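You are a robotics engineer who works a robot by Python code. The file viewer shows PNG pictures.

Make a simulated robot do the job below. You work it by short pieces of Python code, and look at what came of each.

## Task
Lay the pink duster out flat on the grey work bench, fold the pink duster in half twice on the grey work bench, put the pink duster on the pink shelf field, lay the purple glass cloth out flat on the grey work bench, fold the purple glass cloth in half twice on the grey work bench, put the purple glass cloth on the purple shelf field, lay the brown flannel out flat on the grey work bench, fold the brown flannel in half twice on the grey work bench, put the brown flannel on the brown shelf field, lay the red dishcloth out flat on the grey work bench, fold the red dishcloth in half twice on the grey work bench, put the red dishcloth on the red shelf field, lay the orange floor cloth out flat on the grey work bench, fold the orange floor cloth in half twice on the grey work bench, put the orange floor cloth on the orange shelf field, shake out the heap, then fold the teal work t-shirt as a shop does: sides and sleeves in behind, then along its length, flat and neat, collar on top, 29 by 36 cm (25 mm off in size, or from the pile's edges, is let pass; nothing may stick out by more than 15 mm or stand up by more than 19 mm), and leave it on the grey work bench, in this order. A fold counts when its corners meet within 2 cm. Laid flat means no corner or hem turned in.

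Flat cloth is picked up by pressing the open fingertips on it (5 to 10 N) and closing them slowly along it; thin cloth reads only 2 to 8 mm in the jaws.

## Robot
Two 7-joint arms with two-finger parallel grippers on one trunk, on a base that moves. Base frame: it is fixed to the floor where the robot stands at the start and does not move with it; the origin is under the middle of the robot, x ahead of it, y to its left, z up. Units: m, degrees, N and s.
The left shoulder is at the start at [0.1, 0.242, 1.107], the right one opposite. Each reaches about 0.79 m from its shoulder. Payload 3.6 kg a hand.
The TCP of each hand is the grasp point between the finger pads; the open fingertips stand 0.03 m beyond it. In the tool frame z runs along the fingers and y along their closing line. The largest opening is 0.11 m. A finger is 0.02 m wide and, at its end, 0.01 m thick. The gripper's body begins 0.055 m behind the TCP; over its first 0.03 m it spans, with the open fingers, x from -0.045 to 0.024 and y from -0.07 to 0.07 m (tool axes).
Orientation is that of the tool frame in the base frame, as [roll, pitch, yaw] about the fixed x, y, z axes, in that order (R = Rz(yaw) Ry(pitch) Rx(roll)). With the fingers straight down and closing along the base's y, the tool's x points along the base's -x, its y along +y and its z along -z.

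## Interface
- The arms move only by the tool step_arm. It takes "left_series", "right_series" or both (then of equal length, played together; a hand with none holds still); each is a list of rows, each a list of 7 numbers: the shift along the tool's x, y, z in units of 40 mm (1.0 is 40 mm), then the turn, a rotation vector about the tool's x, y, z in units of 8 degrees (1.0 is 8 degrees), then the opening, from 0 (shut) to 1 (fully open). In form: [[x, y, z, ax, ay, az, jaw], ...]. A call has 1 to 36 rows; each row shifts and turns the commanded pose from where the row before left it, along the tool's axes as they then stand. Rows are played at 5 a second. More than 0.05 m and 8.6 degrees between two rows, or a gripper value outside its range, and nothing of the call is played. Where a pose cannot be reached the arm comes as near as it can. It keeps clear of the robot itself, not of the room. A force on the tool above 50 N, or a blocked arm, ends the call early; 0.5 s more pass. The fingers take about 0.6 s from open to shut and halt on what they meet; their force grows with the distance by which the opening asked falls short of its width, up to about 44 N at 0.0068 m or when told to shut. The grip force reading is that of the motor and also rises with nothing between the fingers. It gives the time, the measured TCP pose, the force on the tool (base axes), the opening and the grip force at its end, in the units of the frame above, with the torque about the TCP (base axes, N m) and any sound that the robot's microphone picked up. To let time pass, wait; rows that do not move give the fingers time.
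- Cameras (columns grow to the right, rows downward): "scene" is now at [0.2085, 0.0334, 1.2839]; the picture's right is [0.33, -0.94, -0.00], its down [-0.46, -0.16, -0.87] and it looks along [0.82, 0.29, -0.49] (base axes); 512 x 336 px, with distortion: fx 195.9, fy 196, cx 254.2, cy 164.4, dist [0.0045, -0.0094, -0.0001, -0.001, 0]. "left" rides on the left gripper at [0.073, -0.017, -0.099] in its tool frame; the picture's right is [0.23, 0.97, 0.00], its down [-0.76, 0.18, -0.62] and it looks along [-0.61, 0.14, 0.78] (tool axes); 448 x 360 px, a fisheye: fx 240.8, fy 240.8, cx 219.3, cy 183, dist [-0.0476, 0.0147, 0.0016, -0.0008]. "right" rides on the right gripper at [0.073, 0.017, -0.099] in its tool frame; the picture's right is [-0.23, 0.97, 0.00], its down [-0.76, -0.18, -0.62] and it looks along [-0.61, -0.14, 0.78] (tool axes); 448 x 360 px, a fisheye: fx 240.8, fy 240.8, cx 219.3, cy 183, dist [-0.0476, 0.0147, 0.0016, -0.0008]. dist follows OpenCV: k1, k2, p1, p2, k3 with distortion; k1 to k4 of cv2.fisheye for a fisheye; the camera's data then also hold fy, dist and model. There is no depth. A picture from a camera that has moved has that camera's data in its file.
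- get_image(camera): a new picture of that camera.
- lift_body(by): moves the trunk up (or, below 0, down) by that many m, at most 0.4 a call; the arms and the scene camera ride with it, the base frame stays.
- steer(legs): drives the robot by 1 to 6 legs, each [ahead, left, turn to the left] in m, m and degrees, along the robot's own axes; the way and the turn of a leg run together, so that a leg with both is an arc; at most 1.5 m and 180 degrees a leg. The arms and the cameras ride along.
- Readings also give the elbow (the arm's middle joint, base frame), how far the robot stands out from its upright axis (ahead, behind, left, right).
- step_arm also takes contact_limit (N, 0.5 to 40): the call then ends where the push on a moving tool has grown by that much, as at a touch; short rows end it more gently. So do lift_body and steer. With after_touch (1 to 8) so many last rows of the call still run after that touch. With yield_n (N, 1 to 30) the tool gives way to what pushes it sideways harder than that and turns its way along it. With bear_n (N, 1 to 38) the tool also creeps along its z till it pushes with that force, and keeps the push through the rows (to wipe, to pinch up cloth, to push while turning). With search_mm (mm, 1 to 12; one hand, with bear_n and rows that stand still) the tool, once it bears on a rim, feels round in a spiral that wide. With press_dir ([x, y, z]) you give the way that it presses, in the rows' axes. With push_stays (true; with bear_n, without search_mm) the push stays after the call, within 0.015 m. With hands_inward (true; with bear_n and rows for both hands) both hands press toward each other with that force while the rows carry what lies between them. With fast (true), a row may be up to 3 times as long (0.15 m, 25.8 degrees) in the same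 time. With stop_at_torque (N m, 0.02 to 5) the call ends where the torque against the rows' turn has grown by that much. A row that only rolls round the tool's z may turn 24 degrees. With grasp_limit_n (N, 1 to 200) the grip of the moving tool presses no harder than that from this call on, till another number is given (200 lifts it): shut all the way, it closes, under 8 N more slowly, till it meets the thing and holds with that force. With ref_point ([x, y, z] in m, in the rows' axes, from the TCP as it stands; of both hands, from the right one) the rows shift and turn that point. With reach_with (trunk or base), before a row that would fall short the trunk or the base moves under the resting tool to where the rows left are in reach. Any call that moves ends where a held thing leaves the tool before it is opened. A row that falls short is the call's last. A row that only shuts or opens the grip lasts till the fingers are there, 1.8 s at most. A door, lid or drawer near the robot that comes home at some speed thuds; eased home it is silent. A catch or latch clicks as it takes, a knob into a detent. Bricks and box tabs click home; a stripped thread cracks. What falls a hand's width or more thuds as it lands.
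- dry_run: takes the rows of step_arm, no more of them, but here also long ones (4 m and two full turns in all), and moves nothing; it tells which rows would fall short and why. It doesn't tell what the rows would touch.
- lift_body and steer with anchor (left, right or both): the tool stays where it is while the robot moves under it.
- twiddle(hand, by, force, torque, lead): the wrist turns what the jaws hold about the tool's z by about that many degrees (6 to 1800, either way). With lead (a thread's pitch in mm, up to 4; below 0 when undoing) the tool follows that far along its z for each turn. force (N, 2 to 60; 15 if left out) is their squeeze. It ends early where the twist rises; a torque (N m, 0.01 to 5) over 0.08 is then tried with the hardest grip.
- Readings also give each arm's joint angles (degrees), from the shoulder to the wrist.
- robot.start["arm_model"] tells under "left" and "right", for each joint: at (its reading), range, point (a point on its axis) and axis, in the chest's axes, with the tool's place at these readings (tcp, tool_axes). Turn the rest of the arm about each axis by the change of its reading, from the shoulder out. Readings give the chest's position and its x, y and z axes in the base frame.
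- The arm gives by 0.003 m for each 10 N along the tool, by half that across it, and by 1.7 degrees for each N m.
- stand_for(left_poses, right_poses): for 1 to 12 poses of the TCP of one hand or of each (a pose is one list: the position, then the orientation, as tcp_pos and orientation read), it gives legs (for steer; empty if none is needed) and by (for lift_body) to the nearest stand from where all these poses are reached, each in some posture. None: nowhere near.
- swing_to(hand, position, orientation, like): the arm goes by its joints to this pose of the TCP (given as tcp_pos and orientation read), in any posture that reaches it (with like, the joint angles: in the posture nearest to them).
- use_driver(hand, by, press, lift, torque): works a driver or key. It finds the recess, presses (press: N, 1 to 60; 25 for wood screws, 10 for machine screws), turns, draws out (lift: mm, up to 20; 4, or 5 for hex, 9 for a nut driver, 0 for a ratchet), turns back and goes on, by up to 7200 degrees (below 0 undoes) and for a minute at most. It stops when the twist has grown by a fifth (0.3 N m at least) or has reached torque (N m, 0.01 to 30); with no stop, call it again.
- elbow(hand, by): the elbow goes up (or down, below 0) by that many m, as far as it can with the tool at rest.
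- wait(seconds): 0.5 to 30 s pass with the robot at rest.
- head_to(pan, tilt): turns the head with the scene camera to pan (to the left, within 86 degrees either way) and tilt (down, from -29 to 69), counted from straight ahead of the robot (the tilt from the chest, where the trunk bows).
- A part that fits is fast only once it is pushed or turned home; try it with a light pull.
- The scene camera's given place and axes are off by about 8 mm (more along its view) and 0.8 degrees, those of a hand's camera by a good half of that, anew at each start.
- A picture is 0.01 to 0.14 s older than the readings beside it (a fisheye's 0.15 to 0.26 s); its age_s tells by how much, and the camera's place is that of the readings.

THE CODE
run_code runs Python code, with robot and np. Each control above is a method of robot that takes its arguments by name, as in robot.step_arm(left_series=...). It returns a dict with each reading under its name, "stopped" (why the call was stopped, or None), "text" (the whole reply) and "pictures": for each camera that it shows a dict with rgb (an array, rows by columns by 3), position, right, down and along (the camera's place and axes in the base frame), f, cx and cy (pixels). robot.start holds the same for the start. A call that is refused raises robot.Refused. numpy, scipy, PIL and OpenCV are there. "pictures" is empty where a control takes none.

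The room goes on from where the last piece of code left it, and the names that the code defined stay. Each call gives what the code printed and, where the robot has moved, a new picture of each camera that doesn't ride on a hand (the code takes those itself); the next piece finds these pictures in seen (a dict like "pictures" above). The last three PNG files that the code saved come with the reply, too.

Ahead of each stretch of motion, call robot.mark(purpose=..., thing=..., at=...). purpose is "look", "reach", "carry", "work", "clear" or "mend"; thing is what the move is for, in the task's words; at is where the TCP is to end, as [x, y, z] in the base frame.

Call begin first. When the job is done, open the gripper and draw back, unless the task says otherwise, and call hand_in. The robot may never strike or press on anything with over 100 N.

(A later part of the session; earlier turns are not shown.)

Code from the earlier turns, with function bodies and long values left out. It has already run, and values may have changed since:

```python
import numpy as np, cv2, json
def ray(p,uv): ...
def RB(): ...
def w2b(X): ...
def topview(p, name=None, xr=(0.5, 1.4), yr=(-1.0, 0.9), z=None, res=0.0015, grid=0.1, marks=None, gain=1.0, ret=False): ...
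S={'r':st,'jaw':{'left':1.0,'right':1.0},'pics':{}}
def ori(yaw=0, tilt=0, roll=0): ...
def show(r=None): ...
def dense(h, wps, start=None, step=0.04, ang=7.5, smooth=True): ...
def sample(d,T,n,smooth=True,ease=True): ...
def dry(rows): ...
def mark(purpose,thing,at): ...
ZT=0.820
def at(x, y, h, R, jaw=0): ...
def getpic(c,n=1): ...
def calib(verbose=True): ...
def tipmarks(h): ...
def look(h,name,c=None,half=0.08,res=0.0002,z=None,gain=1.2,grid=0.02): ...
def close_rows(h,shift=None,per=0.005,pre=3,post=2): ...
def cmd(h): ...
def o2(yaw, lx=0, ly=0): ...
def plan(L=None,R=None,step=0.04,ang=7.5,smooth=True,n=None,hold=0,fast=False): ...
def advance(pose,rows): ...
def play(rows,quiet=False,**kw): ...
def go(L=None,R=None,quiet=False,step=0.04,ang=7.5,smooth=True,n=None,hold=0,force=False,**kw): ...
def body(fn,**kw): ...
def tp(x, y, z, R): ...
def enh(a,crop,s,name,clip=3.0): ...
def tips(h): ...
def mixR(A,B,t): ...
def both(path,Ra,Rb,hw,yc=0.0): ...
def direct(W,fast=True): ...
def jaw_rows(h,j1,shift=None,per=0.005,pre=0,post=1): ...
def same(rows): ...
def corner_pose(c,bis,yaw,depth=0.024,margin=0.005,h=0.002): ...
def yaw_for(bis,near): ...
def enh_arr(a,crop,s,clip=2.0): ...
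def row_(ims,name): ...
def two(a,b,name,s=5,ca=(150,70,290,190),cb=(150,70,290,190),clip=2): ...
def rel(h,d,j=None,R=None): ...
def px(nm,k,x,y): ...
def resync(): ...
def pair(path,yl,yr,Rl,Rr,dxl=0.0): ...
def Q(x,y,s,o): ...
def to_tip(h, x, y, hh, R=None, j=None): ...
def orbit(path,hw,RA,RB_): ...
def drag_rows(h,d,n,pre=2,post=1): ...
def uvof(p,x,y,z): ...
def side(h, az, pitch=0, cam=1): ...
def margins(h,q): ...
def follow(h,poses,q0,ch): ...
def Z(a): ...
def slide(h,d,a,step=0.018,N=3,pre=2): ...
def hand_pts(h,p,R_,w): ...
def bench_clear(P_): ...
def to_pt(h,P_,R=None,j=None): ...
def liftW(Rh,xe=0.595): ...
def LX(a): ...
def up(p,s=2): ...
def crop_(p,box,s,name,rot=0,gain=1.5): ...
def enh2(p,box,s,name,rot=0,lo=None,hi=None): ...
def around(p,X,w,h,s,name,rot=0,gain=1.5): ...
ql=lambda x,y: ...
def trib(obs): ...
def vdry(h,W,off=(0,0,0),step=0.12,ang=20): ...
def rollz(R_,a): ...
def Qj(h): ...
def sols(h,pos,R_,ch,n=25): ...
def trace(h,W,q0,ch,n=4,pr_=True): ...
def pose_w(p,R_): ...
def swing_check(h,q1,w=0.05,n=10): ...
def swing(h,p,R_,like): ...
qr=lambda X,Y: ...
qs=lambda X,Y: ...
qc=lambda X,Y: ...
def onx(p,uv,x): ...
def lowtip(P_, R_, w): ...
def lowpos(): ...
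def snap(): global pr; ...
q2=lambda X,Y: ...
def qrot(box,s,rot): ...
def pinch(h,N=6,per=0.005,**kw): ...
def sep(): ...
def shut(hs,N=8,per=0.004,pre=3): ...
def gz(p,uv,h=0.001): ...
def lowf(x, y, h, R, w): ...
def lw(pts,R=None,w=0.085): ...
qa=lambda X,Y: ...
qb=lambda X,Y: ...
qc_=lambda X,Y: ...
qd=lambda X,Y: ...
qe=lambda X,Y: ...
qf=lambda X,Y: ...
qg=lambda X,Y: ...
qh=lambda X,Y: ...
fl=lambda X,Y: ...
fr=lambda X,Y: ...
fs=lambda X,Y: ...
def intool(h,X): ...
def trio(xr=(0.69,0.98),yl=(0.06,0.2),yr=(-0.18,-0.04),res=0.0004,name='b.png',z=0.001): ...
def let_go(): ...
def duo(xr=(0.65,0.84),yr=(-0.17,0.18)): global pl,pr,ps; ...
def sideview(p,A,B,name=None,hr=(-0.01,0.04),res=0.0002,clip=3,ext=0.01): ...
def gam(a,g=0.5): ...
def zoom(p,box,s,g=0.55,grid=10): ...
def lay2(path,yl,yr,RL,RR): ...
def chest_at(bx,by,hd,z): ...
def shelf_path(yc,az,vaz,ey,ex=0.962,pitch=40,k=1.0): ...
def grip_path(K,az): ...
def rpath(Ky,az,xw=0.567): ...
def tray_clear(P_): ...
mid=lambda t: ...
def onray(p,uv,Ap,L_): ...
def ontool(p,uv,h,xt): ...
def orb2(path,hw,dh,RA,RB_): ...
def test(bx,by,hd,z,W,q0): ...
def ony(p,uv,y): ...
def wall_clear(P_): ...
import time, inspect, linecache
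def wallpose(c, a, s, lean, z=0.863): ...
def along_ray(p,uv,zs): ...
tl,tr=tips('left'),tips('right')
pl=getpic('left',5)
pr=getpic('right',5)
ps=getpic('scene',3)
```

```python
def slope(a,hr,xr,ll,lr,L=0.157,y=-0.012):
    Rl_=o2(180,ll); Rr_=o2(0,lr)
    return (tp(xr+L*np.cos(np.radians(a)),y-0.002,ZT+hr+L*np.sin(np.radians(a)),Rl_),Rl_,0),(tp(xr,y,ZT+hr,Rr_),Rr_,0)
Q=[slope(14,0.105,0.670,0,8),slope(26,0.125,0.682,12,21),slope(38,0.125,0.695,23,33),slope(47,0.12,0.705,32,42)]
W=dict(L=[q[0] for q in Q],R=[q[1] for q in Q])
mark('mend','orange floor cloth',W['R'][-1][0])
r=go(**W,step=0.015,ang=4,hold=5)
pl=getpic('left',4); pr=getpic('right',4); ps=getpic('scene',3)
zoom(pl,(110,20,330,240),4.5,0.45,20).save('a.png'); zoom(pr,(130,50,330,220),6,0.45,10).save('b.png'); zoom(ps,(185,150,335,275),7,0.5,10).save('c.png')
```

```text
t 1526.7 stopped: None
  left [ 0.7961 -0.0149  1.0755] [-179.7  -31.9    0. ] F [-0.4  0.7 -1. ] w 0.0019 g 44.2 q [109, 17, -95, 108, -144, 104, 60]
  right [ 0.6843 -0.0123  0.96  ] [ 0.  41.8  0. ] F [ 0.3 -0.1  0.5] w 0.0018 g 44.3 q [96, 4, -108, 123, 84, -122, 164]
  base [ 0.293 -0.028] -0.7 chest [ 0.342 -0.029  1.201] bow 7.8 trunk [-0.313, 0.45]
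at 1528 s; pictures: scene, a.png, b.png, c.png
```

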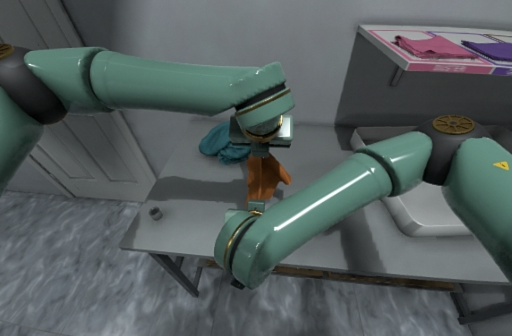

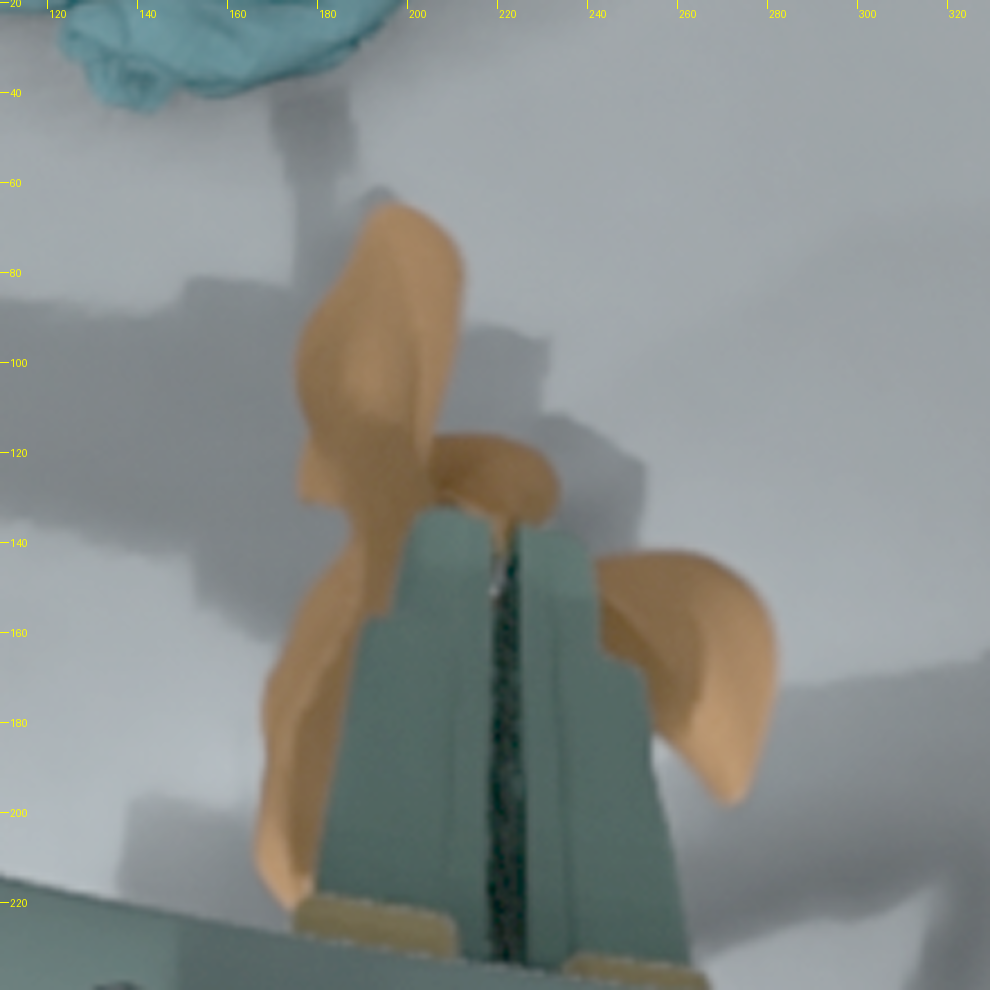

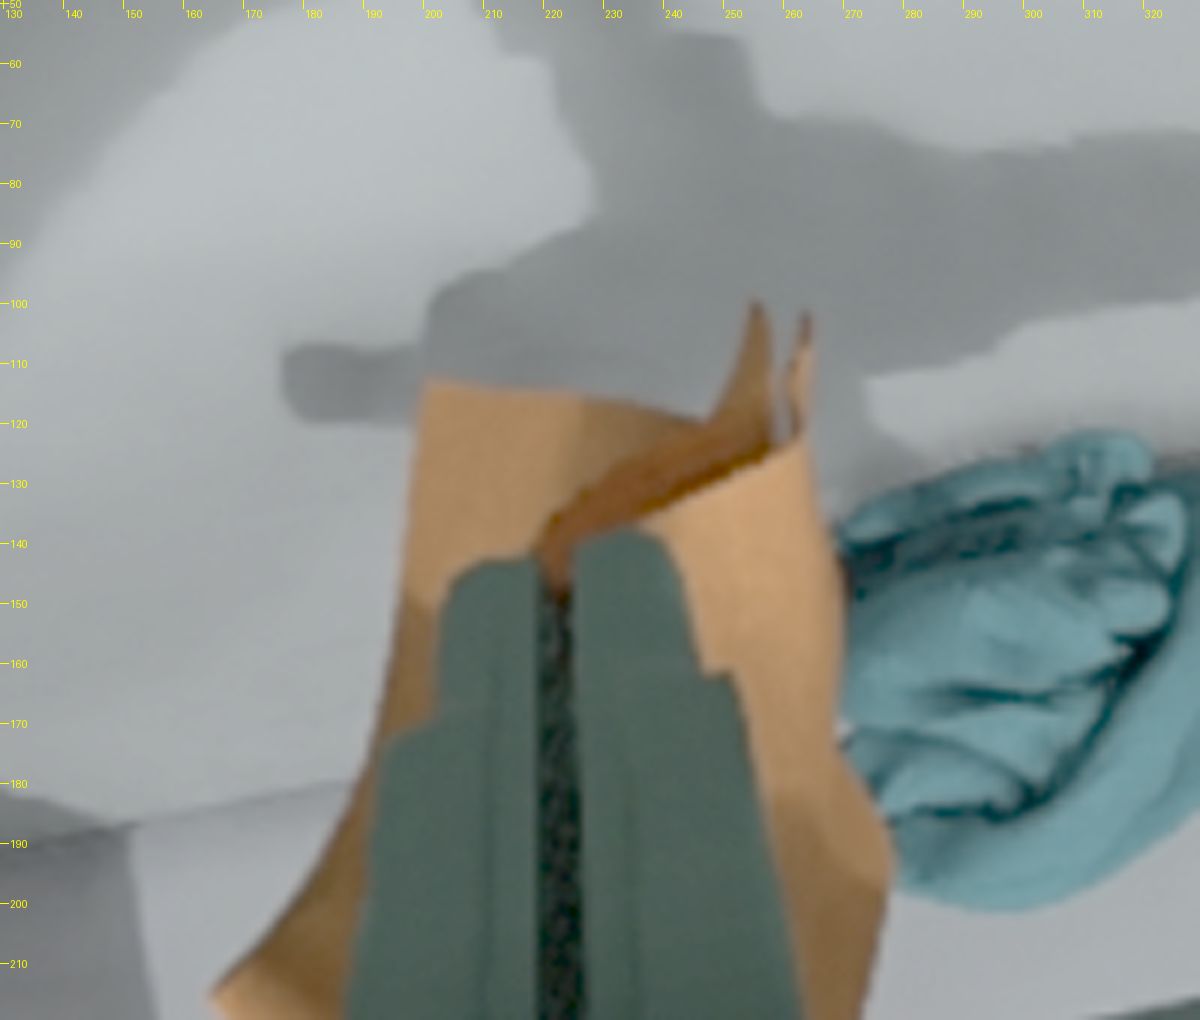

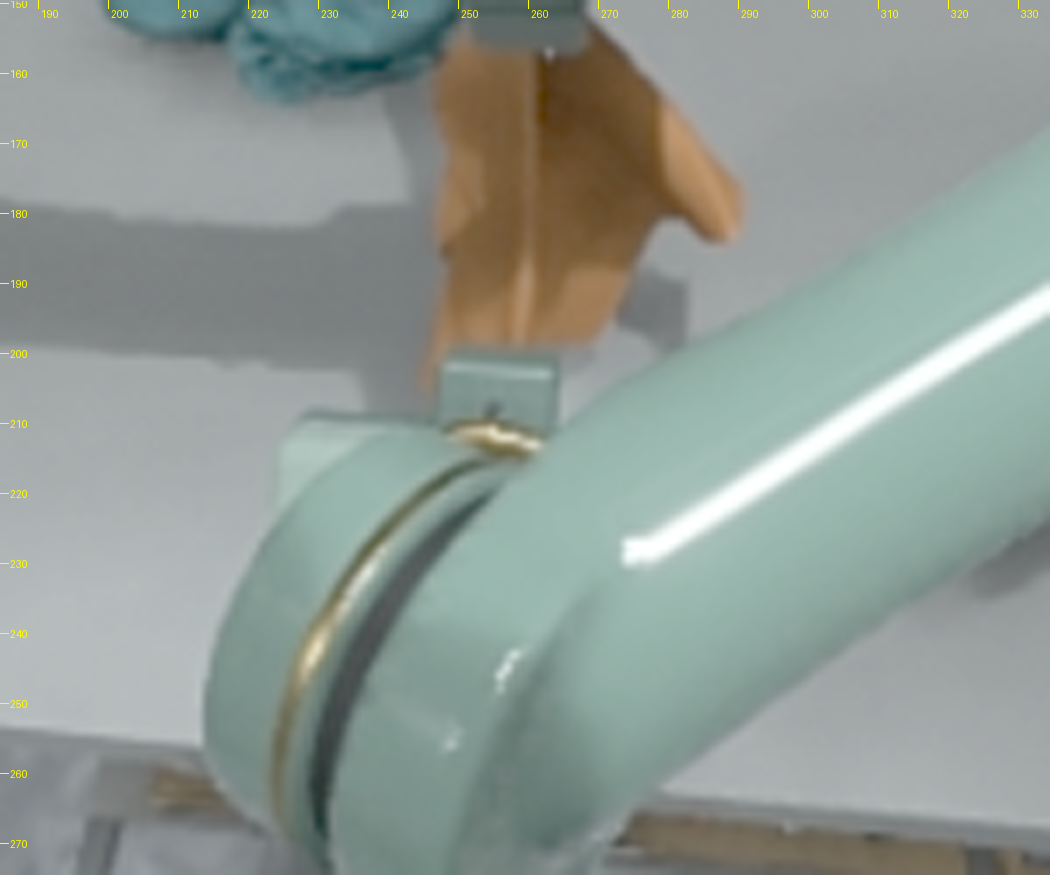

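```python
mark('mend','orange floor cloth',(0.68,-0.14,0.96))
play({'right':[[0,0,0,0,0,0,j] for j in(0.12,0.25,0.3)]},quiet=True)
p_,R_=cmd('right')
Rl_=o2(185,12,-6); Rr_=ori(62,58)
W=dict(R=[(p_-0.035*R_[:,2],R_,0.35),(tp(0.675,-0.075,0.97,ori(30,48)),ori(30,48),0.42),(tp(0.69,-0.14,0.985,Rr_),Rr_,0.42)],
       L=[rel('left',(0,0,0.01)),(tp(0.78,-0.005,1.11,o2(182,22,-3)),o2(182,22,-3),0),(tp(0.75,0.0,1.15,Rl_),Rl_,0)])
r=go(**W,step=0.025,ang=6,hold=6)
pl=getpic('left',3); pr=getpic('right',3); ps=getpic('scene',3)
zoom(pl,(110,20,330,240),4.5,0.45,20).save('a.png'); zoom(pr,(100,30,340,240),4.5,0.45,10).save('b.png'); zoom(ps,(195,110,335,260),7,0.5,10).save('c.png')
```

```text
DRY: right hand would fall short: row 2, 3, 4, 5, 6, 7, 8, 9, 10, 11, 12, 13 (row 2: the arm would meet the robot's body; short by 0.01 m and 1.0 degrees; another posture of the arm reaches the last pose; with reach_with the robot looks for a place from which the rows are in reach)
Traceback (most recent call last):
  File "code568", line 7, in <module>
    r=go(**W,step=0.025,ang=6,hold=6)
  File "code26", line 46, in go
    if not force: raise RuntimeError('not in reach')
                  ^^^^^^^^^^^^^^^^^^^^^^^^^^^^^^^^^^
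RuntimeError: not in reach
at 1529 s; pictures: scene
```

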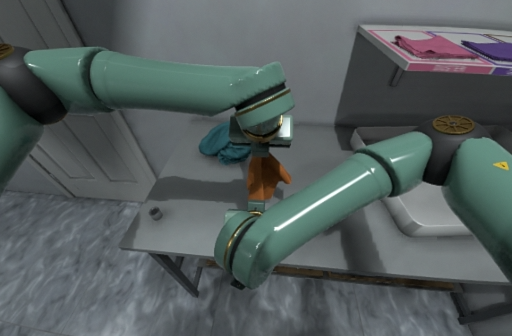

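```python
Rl_=o2(185,12,-6); Rr_=ori(70,55)
W=dict(R=[(tp(0.70,-0.016,0.94,ori(10,38)),ori(10,38),0.35),(tp(0.695,-0.075,0.955,ori(42,44)),ori(42,44),0.42),(tp(0.705,-0.14,0.975,Rr_),Rr_,0.42)],
       L=[rel('left',(0.025,0,0.025)),(tp(0.81,-0.005,1.115,o2(182,22,-3)),o2(182,22,-3),0),(tp(0.76,0.0,1.15,Rl_),Rl_,0)])
r=go(**W,step=0.025,ang=6,hold=6)
pl=getpic('left',3); pr=getpic('right',3); ps=getpic('scene',3)
zoom(pl,(110,20,330,240),4.5,0.45,20).save('a.png'); zoom(pr,(100,30,340,240),4.5,0.45,10).save('b.png'); zoom(ps,(195,110,335,260),7,0.5,10).save('c.png')
```

```text
t 1532.8 stopped: None
  left [0.7536 0.0028 1.1768] [-174.1  -11.5    7. ] F [ 0.8 -0.4 -1. ] w 0.0019 g 44.3 q [115, 21, -81, 100, -121, 116, 48]
  right [ 0.6951 -0.1623  0.9879] [69.5 55.   0.2] F [ 0.1  0.2 -0.9] w 0.046 g 0.1 q [123, 57, -144, 131, 65, -3, 16]
  base [ 0.293 -0.028] -0.7 chest [ 0.342 -0.03   1.202] bow 7.7 trunk [-0.313, 0.45]
at 1534 s; pictures: scene, a.png, b.png, c.png
```

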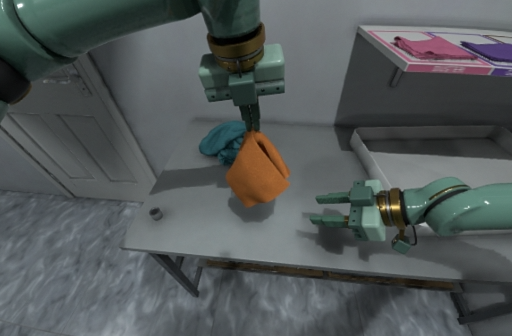

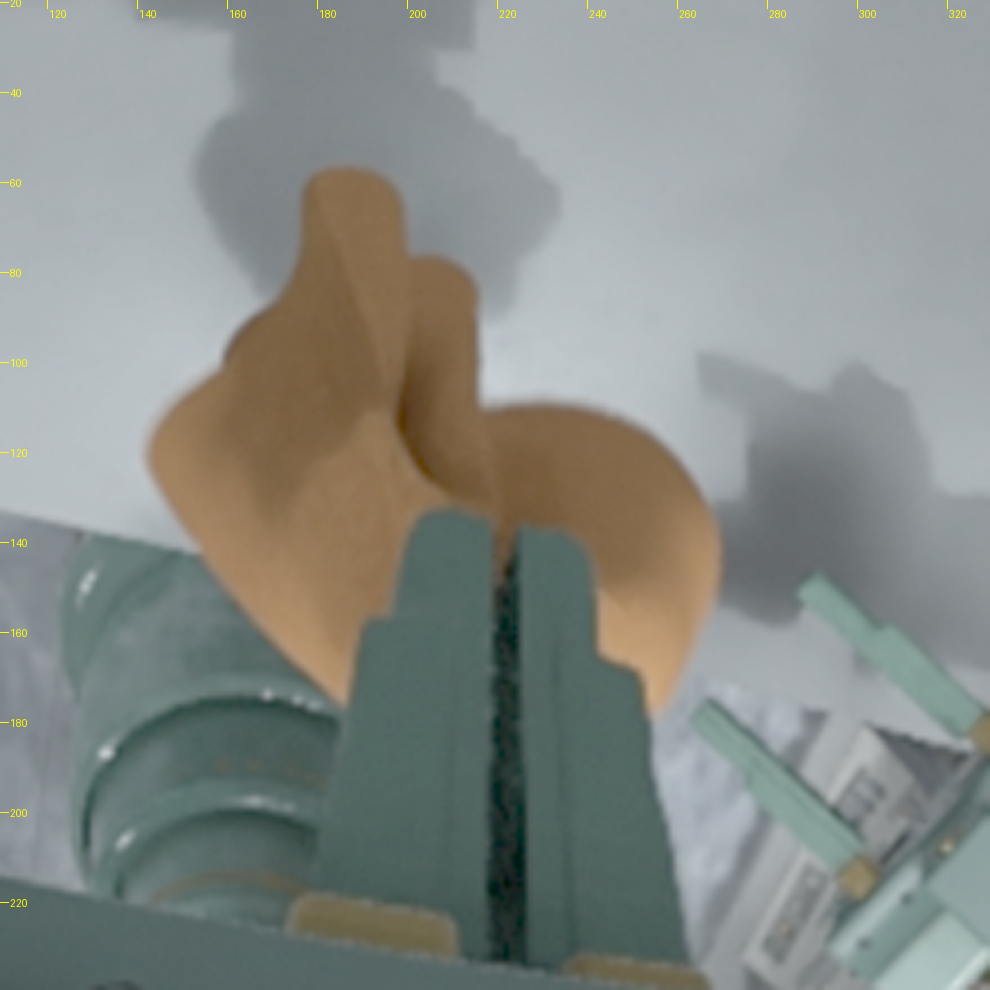

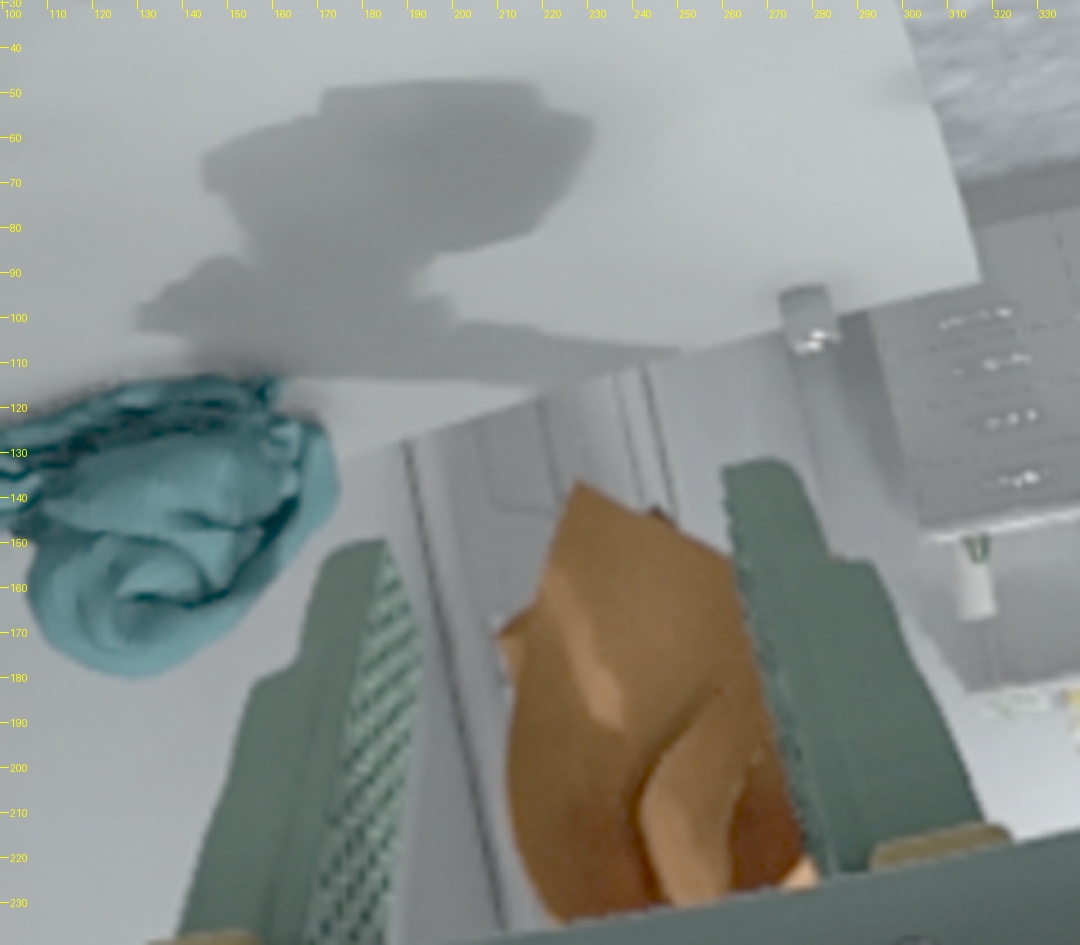

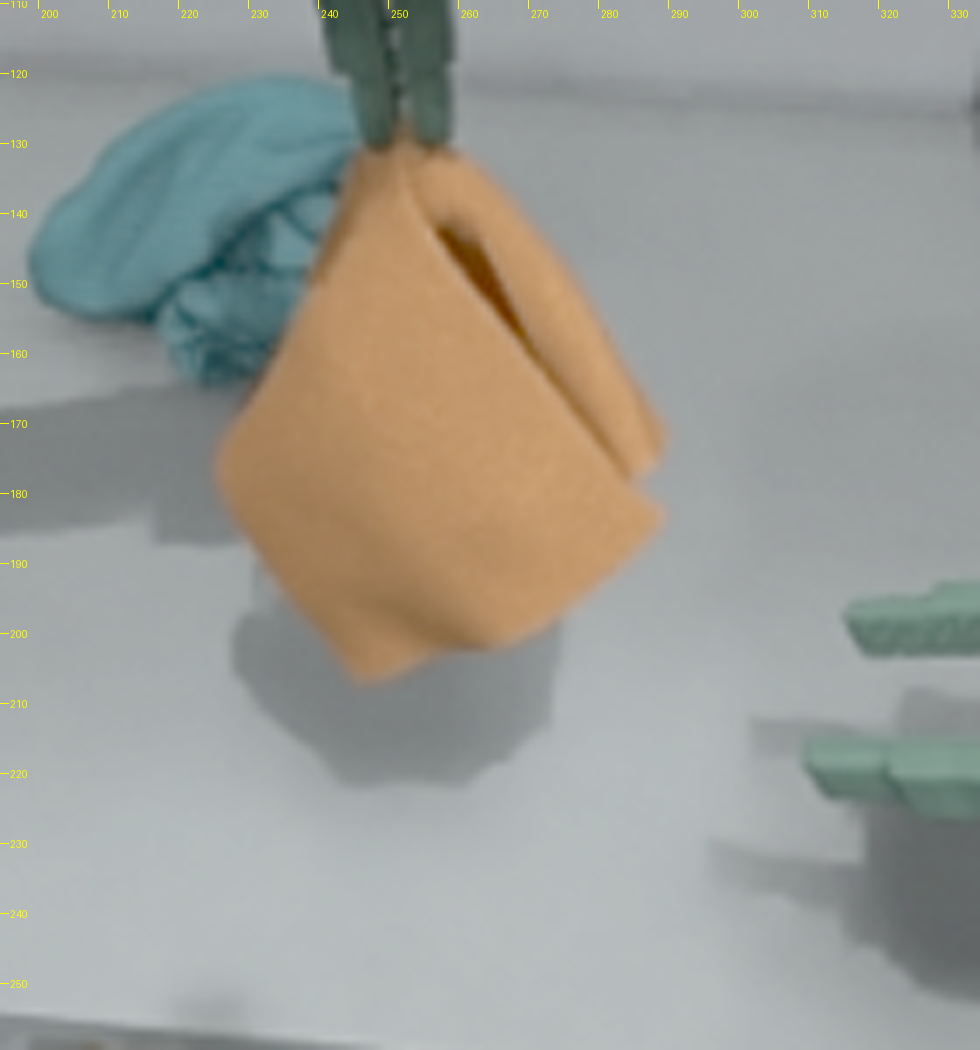

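```python
print(tips('left'),tips('right'))
for uv in[(228,137),(246,142),(284,153),(210,170)]:
    print(uv,trib([(pr,uv),(ps,(246,207))]))
for z in(0.93,0.95,0.97,1.0): print(z,gz(pr,(228,137),z-ZT) , uvof(pr,*gz(ps,(246,207),z-ZT)[0]),gz(ps,(246,207),z-ZT))
c0=w2b(pr['position']); print(c0)
for uv in[(228,137),(246,142),(284,153),(210,170)]:
    d=RB().T@ray(pr,uv)[0]
    for t in np.arange(0.15,0.45,0.002):
        X=c0+t*d
        if np.linalg.norm(X-tips('left'))<0.195: print(uv,'enter',X.round(3),np.round(uvof(ps,*X)),np.round(uvof(pl,*X))); break
    ts=np.arange(0.15,0.45,0.002); dd=[np.linalg.norm(c0+t*d-tips('left')) for t in ts]; print('   min',round(min(dd),3),(c0+ts[np.argmin(dd)]*d).round(3))
```

```text
[ 7.59924517e-01 -2.05191696e-04  1.14762139e+00] [ 0.7035745  -0.13923036  0.97069281]
(228, 137) (array([0.7483, 0.0146, 0.929 ]), array([16.4,  8.4]))
(246, 142) (array([0.7318, 0.0154, 0.9435]), array([11.5,  6. ]))
(284, 153) (array([0.6978, 0.0152, 0.973 ]), array([1.1, 0.6]))
(210, 170) (array([ 7.517e-01, -4.000e-04,  9.582e-01]), array([35.2, 17.6]))
0.93 [[0.79460837 0.07139515 0.93      ]] [259.67956214 123.18147578] [[0.72344837 0.01980604 0.93      ]]
0.95 [[ 0.73410191 -0.06182966  0.95      ]] [271.75940902 136.12374511] [[0.71075515 0.01773966 0.95      ]]
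0.97 [[ 0.67359546 -0.19505446  0.97      ]] [284.19590265 149.89480587] [[0.69806192 0.01567328 0.97      ]]
1.0 [[ 0.58283577 -0.39489166  1.        ]] [303.15809737 171.82696861] [[0.67902208 0.01257371 1.        ]]
[ 0.63717911 -0.27523698  0.98203718]
   min 0.205 [ 0.75  -0.026  0.945]
   min 0.196 [ 0.735 -0.012  0.953]
(284, 153) enter [ 0.685 -0.052  0.976] [276. 213.] [219. 162.]
   min 0.185 [0.697 0.008 0.974]
(210, 170) enter [ 0.742 -0.095  0.979] [294. 192.] [261. 133.]
   min 0.173 [ 0.786 -0.019  0.978]
at 1534 s; pictures: none, as the robot has not moved
```

```python
mark('mend','orange floor cloth',(0.87,0.0,0.90))
W=dict(L=[(tp(0.765,0.0,1.07,o2(190,6,-4)),o2(190,6,-4),0),(tp(0.795,0.0,0.985,o2(195,0,-3)),o2(195,0,-3),0),(tp(0.85,0.0,0.915,o2(198,-3,-3)),o2(198,-3,-3),0),(tp(0.885,0.0,0.865,o2(200,-2,-4)),o2(200,-2,-4),0)],
       R=[(tp(0.70,-0.14,0.96,ori(75,42)),ori(75,42),0.42),(tp(0.695,-0.135,0.94,ori(80,30)),ori(80,30),0.4),(tp(0.69,-0.11,0.915,ori(85,18)),ori(85,18),0.38),(tp(0.69,-0.06,0.895,ori(88,8)),ori(88,8),0.36)])
r=go(**W,step=0.022,ang=6,hold=2)
pl=getpic('left',3); pr=getpic('right',3); ps=getpic('scene',3)
row_([topview(ps,None,xr=(0.62,0.94),yr=(-0.16,0.16),res=0.0004,grid=0.02,gain=1.5,z=ZT+0.004),topview(pr,None,xr=(0.62,0.94),yr=(-0.16,0.16),res=0.0004,grid=0.02,gain=1.7,z=ZT+0.004,marks=tipmarks('right'))],'a.png')
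zoom(pr,(60,60,340,260),4,0.45,10).save('b.png')
```

```text
t 1537.8 stopped: None
  left [0.8856 0.0025 0.8922] [-160.1    3.2    2.8] F [ 0.1 -0.5  0.1] w 0.0019 g 43.5 q [86, 3, -91, 47, -123, 96, 35]
  right [ 0.6906 -0.066   0.9185] [87.7  8.1  0.2] F [-1.1 -0.8 -0.1] w 0.0396 g 0.0 q [116, 14, -127, 112, 110, -54, 17]
  base [ 0.293 -0.028] -0.7 chest [ 0.343 -0.029  1.198] bow 7.9 trunk [-0.313, 0.45]
at 1538 s; pictures: scene, a.png, b.png
```

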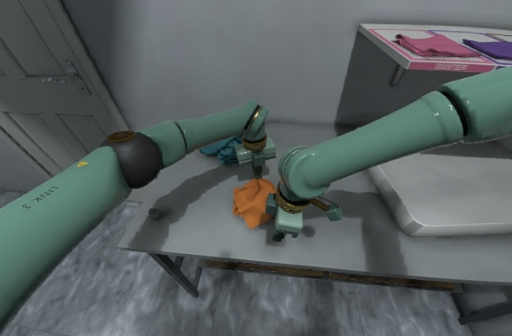

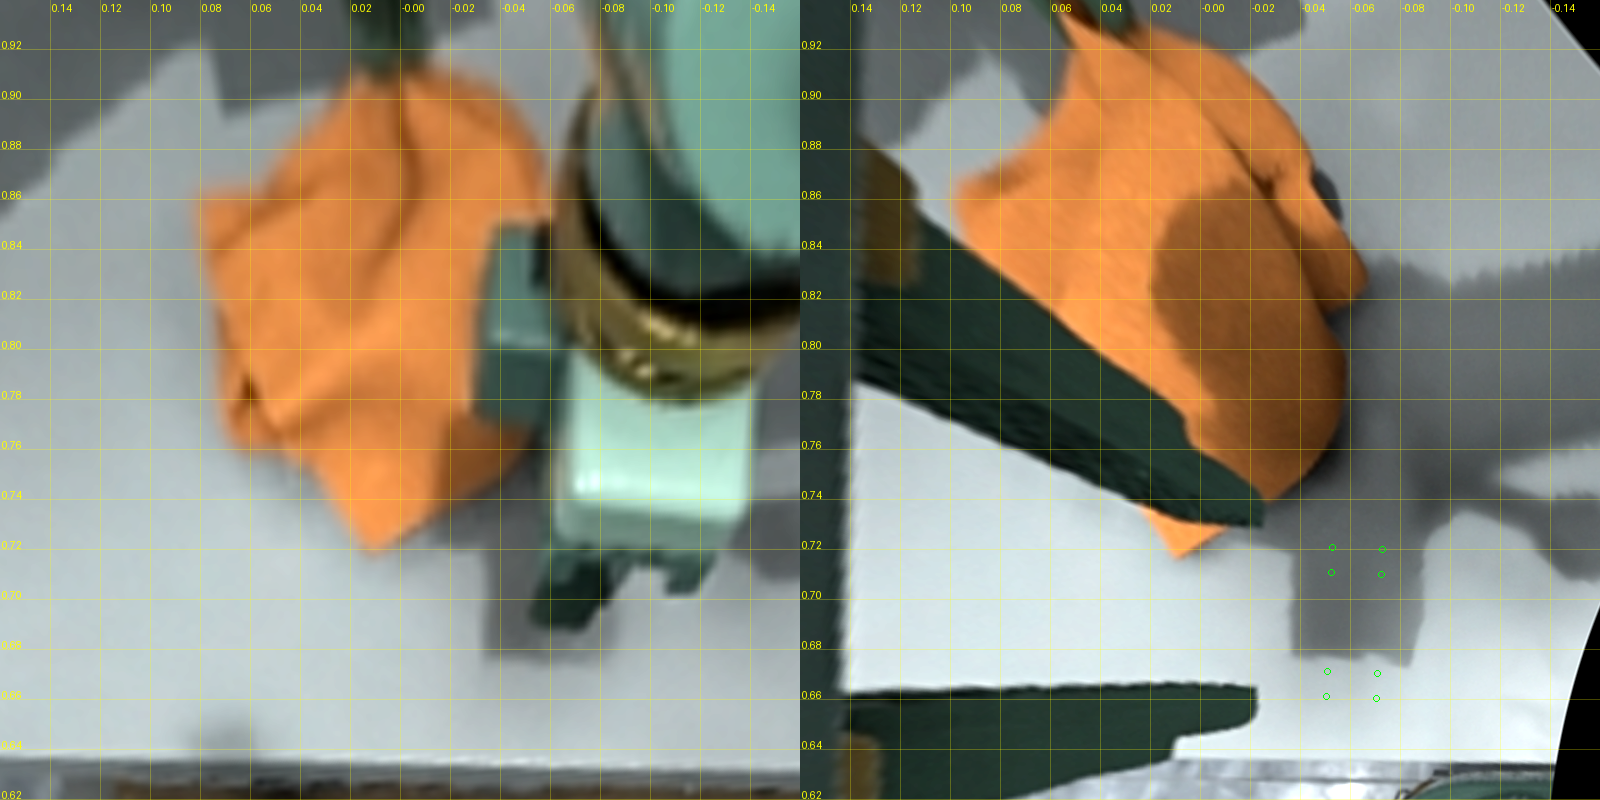

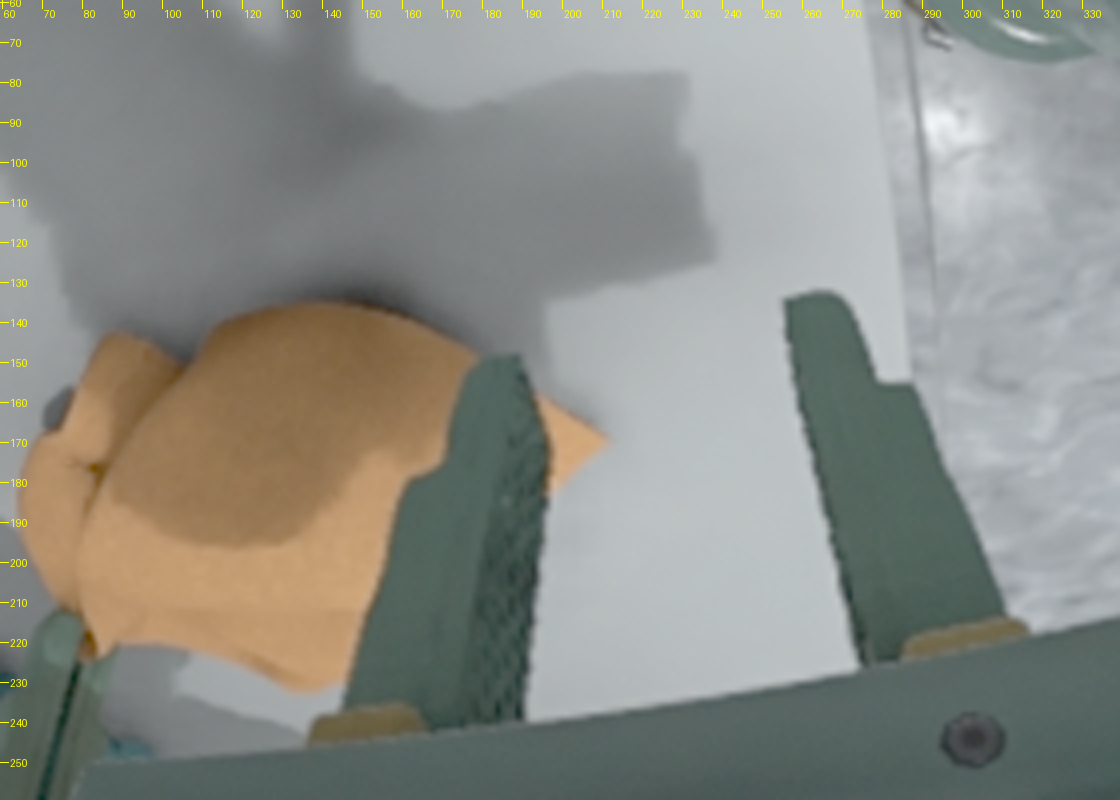

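```python
print(trib([(pr,(211.5,169.5)),(ps,uvof(ps,0.717,0.0095,ZT+0.004))]))
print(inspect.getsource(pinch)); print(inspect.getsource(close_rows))
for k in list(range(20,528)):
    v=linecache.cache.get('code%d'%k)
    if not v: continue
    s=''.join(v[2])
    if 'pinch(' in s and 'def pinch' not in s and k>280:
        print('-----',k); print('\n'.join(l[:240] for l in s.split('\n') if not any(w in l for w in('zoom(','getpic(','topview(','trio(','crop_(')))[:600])
```

```text
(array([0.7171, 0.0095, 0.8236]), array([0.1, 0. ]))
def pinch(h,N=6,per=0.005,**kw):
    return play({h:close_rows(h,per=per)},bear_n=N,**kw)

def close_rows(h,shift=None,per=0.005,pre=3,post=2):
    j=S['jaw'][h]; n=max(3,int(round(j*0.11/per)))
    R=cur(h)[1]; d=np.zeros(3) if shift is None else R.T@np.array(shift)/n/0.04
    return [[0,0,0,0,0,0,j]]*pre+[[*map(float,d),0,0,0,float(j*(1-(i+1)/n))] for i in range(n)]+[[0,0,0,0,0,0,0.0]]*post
at 1538 s; pictures: none, as the robot has not moved
```

```python
K1=np.array([0.7171,0.0095]); b_=np.array([np.cos(np.radians(-13)),np.sin(np.radians(-13))])
Rr=o2(77,0); j=0.036/0.11; m=K1+0.003*b_
mark('mend','orange floor cloth',at(*m,0.001,Rr,j))
go(R=[(at(0.708,-0.01,0.045,o2(81,0,3),j),o2(81,0,3),j),to_tip('right',*m,0.02,Rr,j),to_tip('right',*m,0.002,Rr,j)],step=0.02,hold=1,quiet=True)
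pr0=getpic('right',3)
r=shut(['right'],N=5,per=0.004,pre=3)
pr=getpic('right',5); ps=getpic('scene',2)
row_([zoom(pr0,(140,90,300,230),5,0.45,10),zoom(pr,(140,90,300,230),5,0.45,10)],'b.png')
```

```text
t 1552.6 stopped: None
  left [0.8852 0.0023 0.8924] [-160.1    3.2    2.8] F [-0.9 -0.7 -0.5] w 0.0019 g 44.3 q [86, 2, -91, 46, -122, 96, 35]
  right [0.7189 0.0101 0.8531] [76.6 -0.1 -0.2] F [ 0.6 -0.1  5.3] w 0.0018 g 16.8 q [104, -6, -127, 85, 118, -63, 25]
  base [ 0.293 -0.028] -0.7 chest [ 0.342 -0.03   1.2  ] bow 7.8 trunk [-0.313, 0.45]
at 1553 s; pictures: scene, b.png
```

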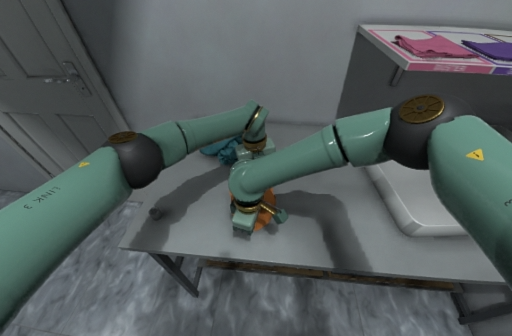

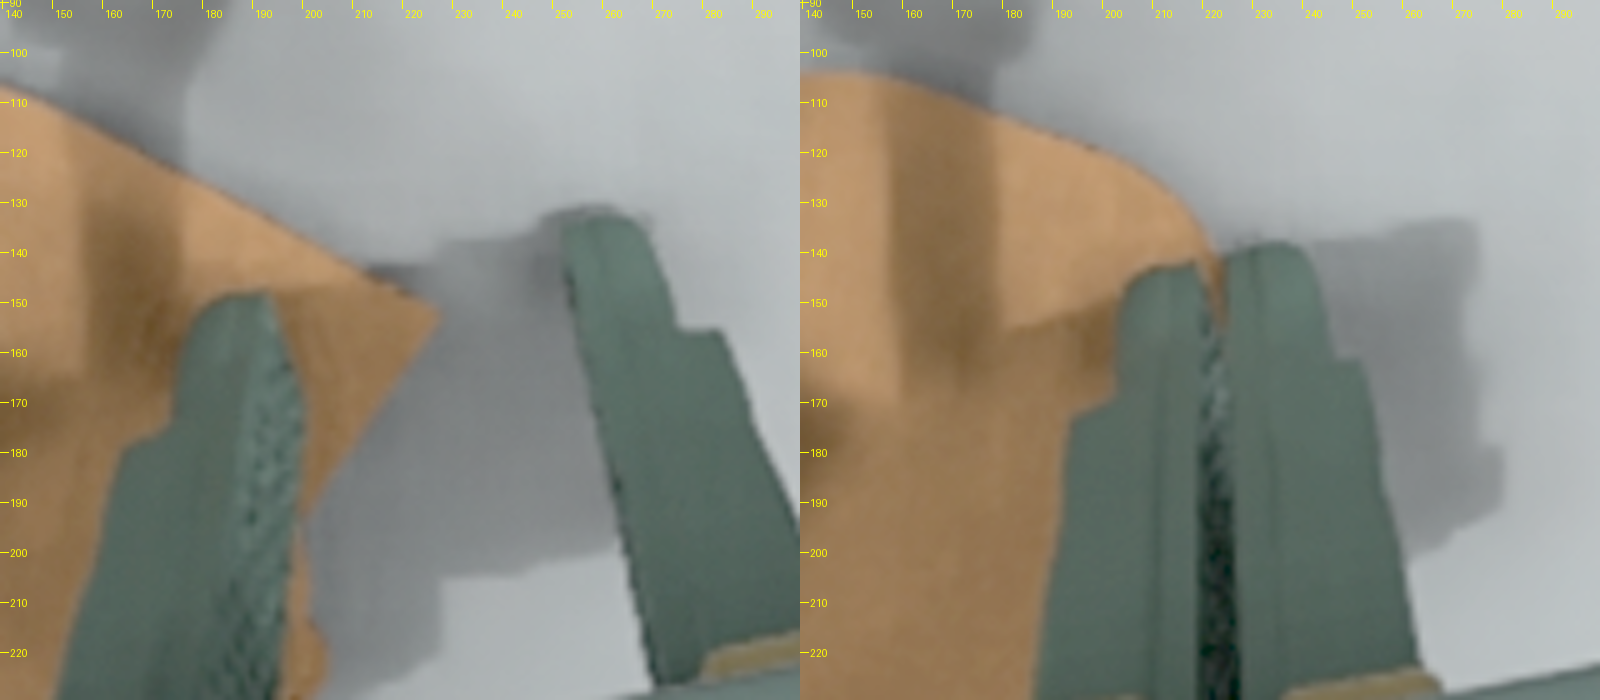

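```python
S['cmd'].pop('right',None)
play({'left':[[0,0,0,0,0,0,j] for j in(0.15,0.3)],'right':[[0,0,0,0,0,0,0]]*2},quiet=True)
mark('mend','orange floor cloth',(0.66,-0.2,1.36))
RL=ori(275,62); Rr=o2(85,4,4)
W=dict(L=[rel('left',(0,0.003,0.035),0.35),(tp(0.85,0.09,0.94,o2(230,0,-15)),o2(230,0,-15),0.42),(tp(0.75,0.13,0.93,ori(260,40)),ori(260,40),0.42),(tp(0.65,0.06,0.90,RL),RL,0.42)],
       R=[(tp(0.722,0.008,ZT+0.03,o2(77)),o2(77),0),(tp(0.73,-0.04,0.95,o2(79,1,1)),o2(79,1,1),0),(tp(0.71,-0.12,1.06,o2(82,3,3)),o2(82,3,3),0),(tp(0.66,-0.19,1.15,Rr),Rr,0)])
rows=plan(**W,step=0.03); t=dry(rows); print(len(rows['left']),t)
D=dense('left',W['L'],start=cmd('left'),step=0.02,ang=5)
print([round(float(np.linalg.norm(hand_pts('left',p,R_,0.04)-np.array([0.735,0.29,0.84]),axis=1).min()),3) for p,R_,jj in sample(D,D[0],10,False)],[round(float(hand_pts('left',p,R_,0.04)[:,2].min()),3) for p,R_,jj in sample(D,D[0],10,False)])
if 'every row' in t:
    play(rows,quiet=True)
    body('lift_body',by=0.18); body('head_to',pan=-15,tilt=42); body('wait',seconds=1.0); show()
    ps=getpic('scene',2); pl=getpic('left',1); pr=getpic('right',1)
    zoom(ps,(190,100,360,280),5,0.6,10).save('a.png'); zoom(pl,(60,0,400,280),3.2,0.55,20).save('b.png'); zoom(pr,(120,0,330,170),5,0.5,10).save('c.png')
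```

```text
16 every row is in reach
[0.285, 0.266, 0.238, 0.213, 0.186, 0.142, 0.111, 0.095, 0.104, 0.125] [0.896, 0.908, 0.92, 0.932, 0.927, 0.925, 0.92, 0.908, 0.893, 0.872]
t 1563.4 stopped: None
  left [0.6473 0.0873 1.0916] [-84.7  62.1  -0.2] F [ 0.2 -0.7  0.8] w 0.046 g 0.1 q [27, 56, -51, 116, -89, 49, 108]
  right [ 0.6596 -0.1917  1.3577] [85.3  4.4 -3.4] F [ 0.3  0.2 -0.5] w 0.0018 g 16.5 q [129, 43, -102, 115, 151, -105, 17]
  base [ 0.293 -0.028] -0.7 chest [ 0.305 -0.029  1.379] bow 1.8 trunk [-0.493, 0.27]
at 1564 s; pictures: scene, a.png, b.png, c.png
```

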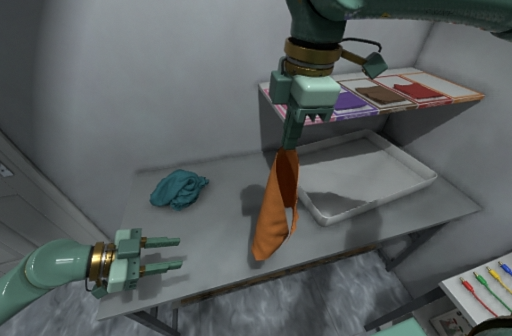

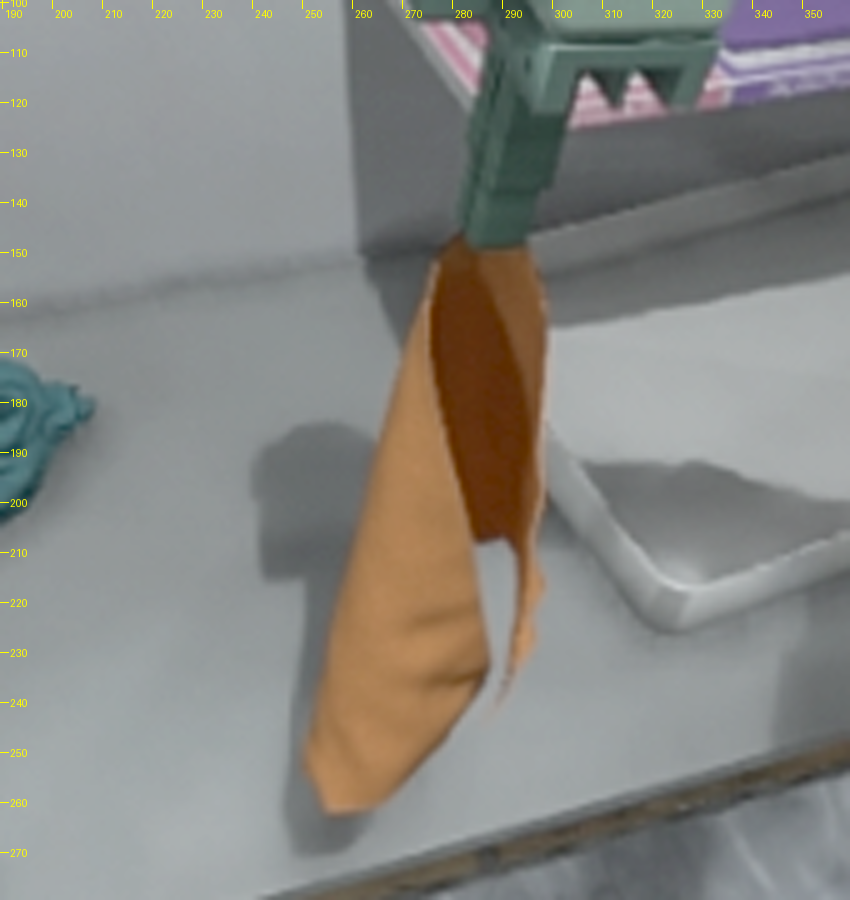

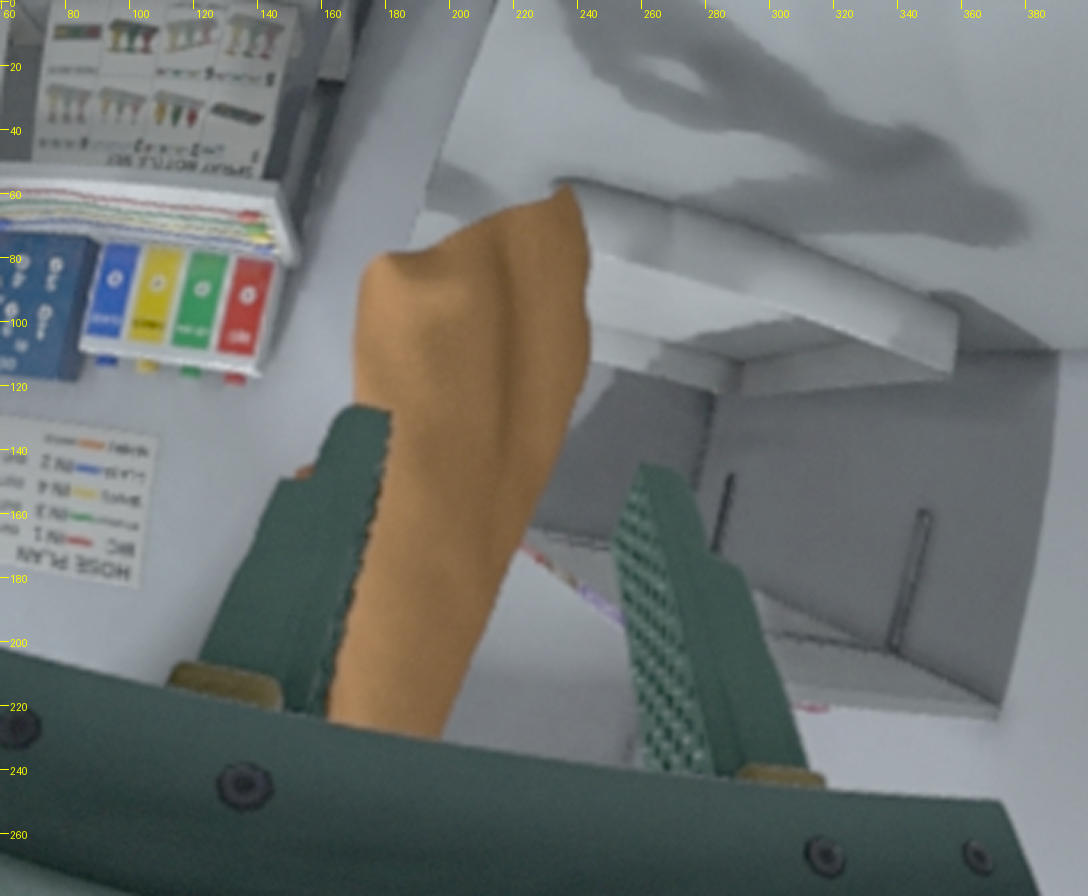

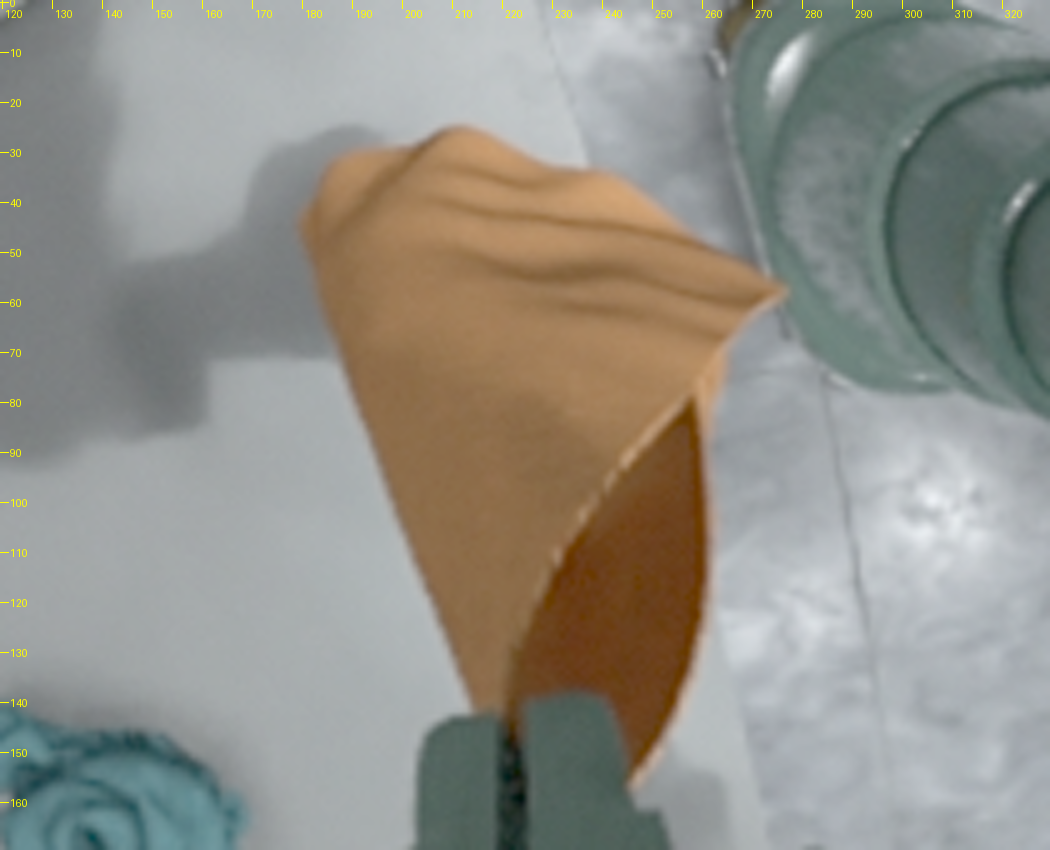

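```python
T_=tips('right'); print(T_)
for a,b in(((287.5,233),(258,79)),((287.5,233),(277,57)),((289,241),(277,57)),((289,241),(258,79)),((287.5,233),(265,70))):
    X,e=trib([(ps,a),(pr,b)]); print(a,b,X,e,round(np.linalg.norm(X-T_),3),np.round(uvof(pl,*X)))
for a,b in(((255,262),(237,57)),((265,261),(178,79)),((287.5,233),(151,148)),((255,262),(178,79))):
    X,e=trib([(ps,a),(pl,b)]); print(a,b,X,e,round(np.linalg.norm(X-T_),3),np.round(uvof(pr,*X)))
row_([zoom(ps,(265,195,310,255),14,0.6,10),zoom(pr,(235,40,290,110),12,0.5,10)],'a.png')
```

```text
[ 0.66158712 -0.18959489  1.32784107]
(287.5, 233) (258, 79) [ 0.6113 -0.1748  1.1341] [ 7.6 11.5] 0.201 [160. 170.]
(287.5, 233) (277, 57) [ 0.5941 -0.1864  1.1334] [2. 3.] 0.206 [150. 167.]
(289, 241) (277, 57) [ 0.5883 -0.1848  1.114 ] [0.4 0.5] 0.226 [148. 155.]
(289, 241) (258, 79) [ 0.6056 -0.1727  1.1187] [10.5 15.2] 0.217 [158. 160.]
(287.5, 233) (265, 70) [ 0.6053 -0.1795  1.131 ] [3.8 5.7] 0.205 [157. 167.]
(255, 262) (237, 57) [ 0.6592 -0.1171  0.9391] [ 9.6 18.7] 0.395 [238.  75.]
(265, 261) (178, 79) [ 0.6089 -0.1389  0.9933] [1.3 2.1] 0.342 [261.  67.]
(287.5, 233) (151, 148) [ 0.5991 -0.1902  1.1072] [4.5 5.8] 0.229 [268.  54.]
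(255, 262) (178, 79) [ 0.6104 -0.1115  0.9999] [0.9 1.7] 0.341 [264.  80.]
at 1564 s; pictures: a.png
```

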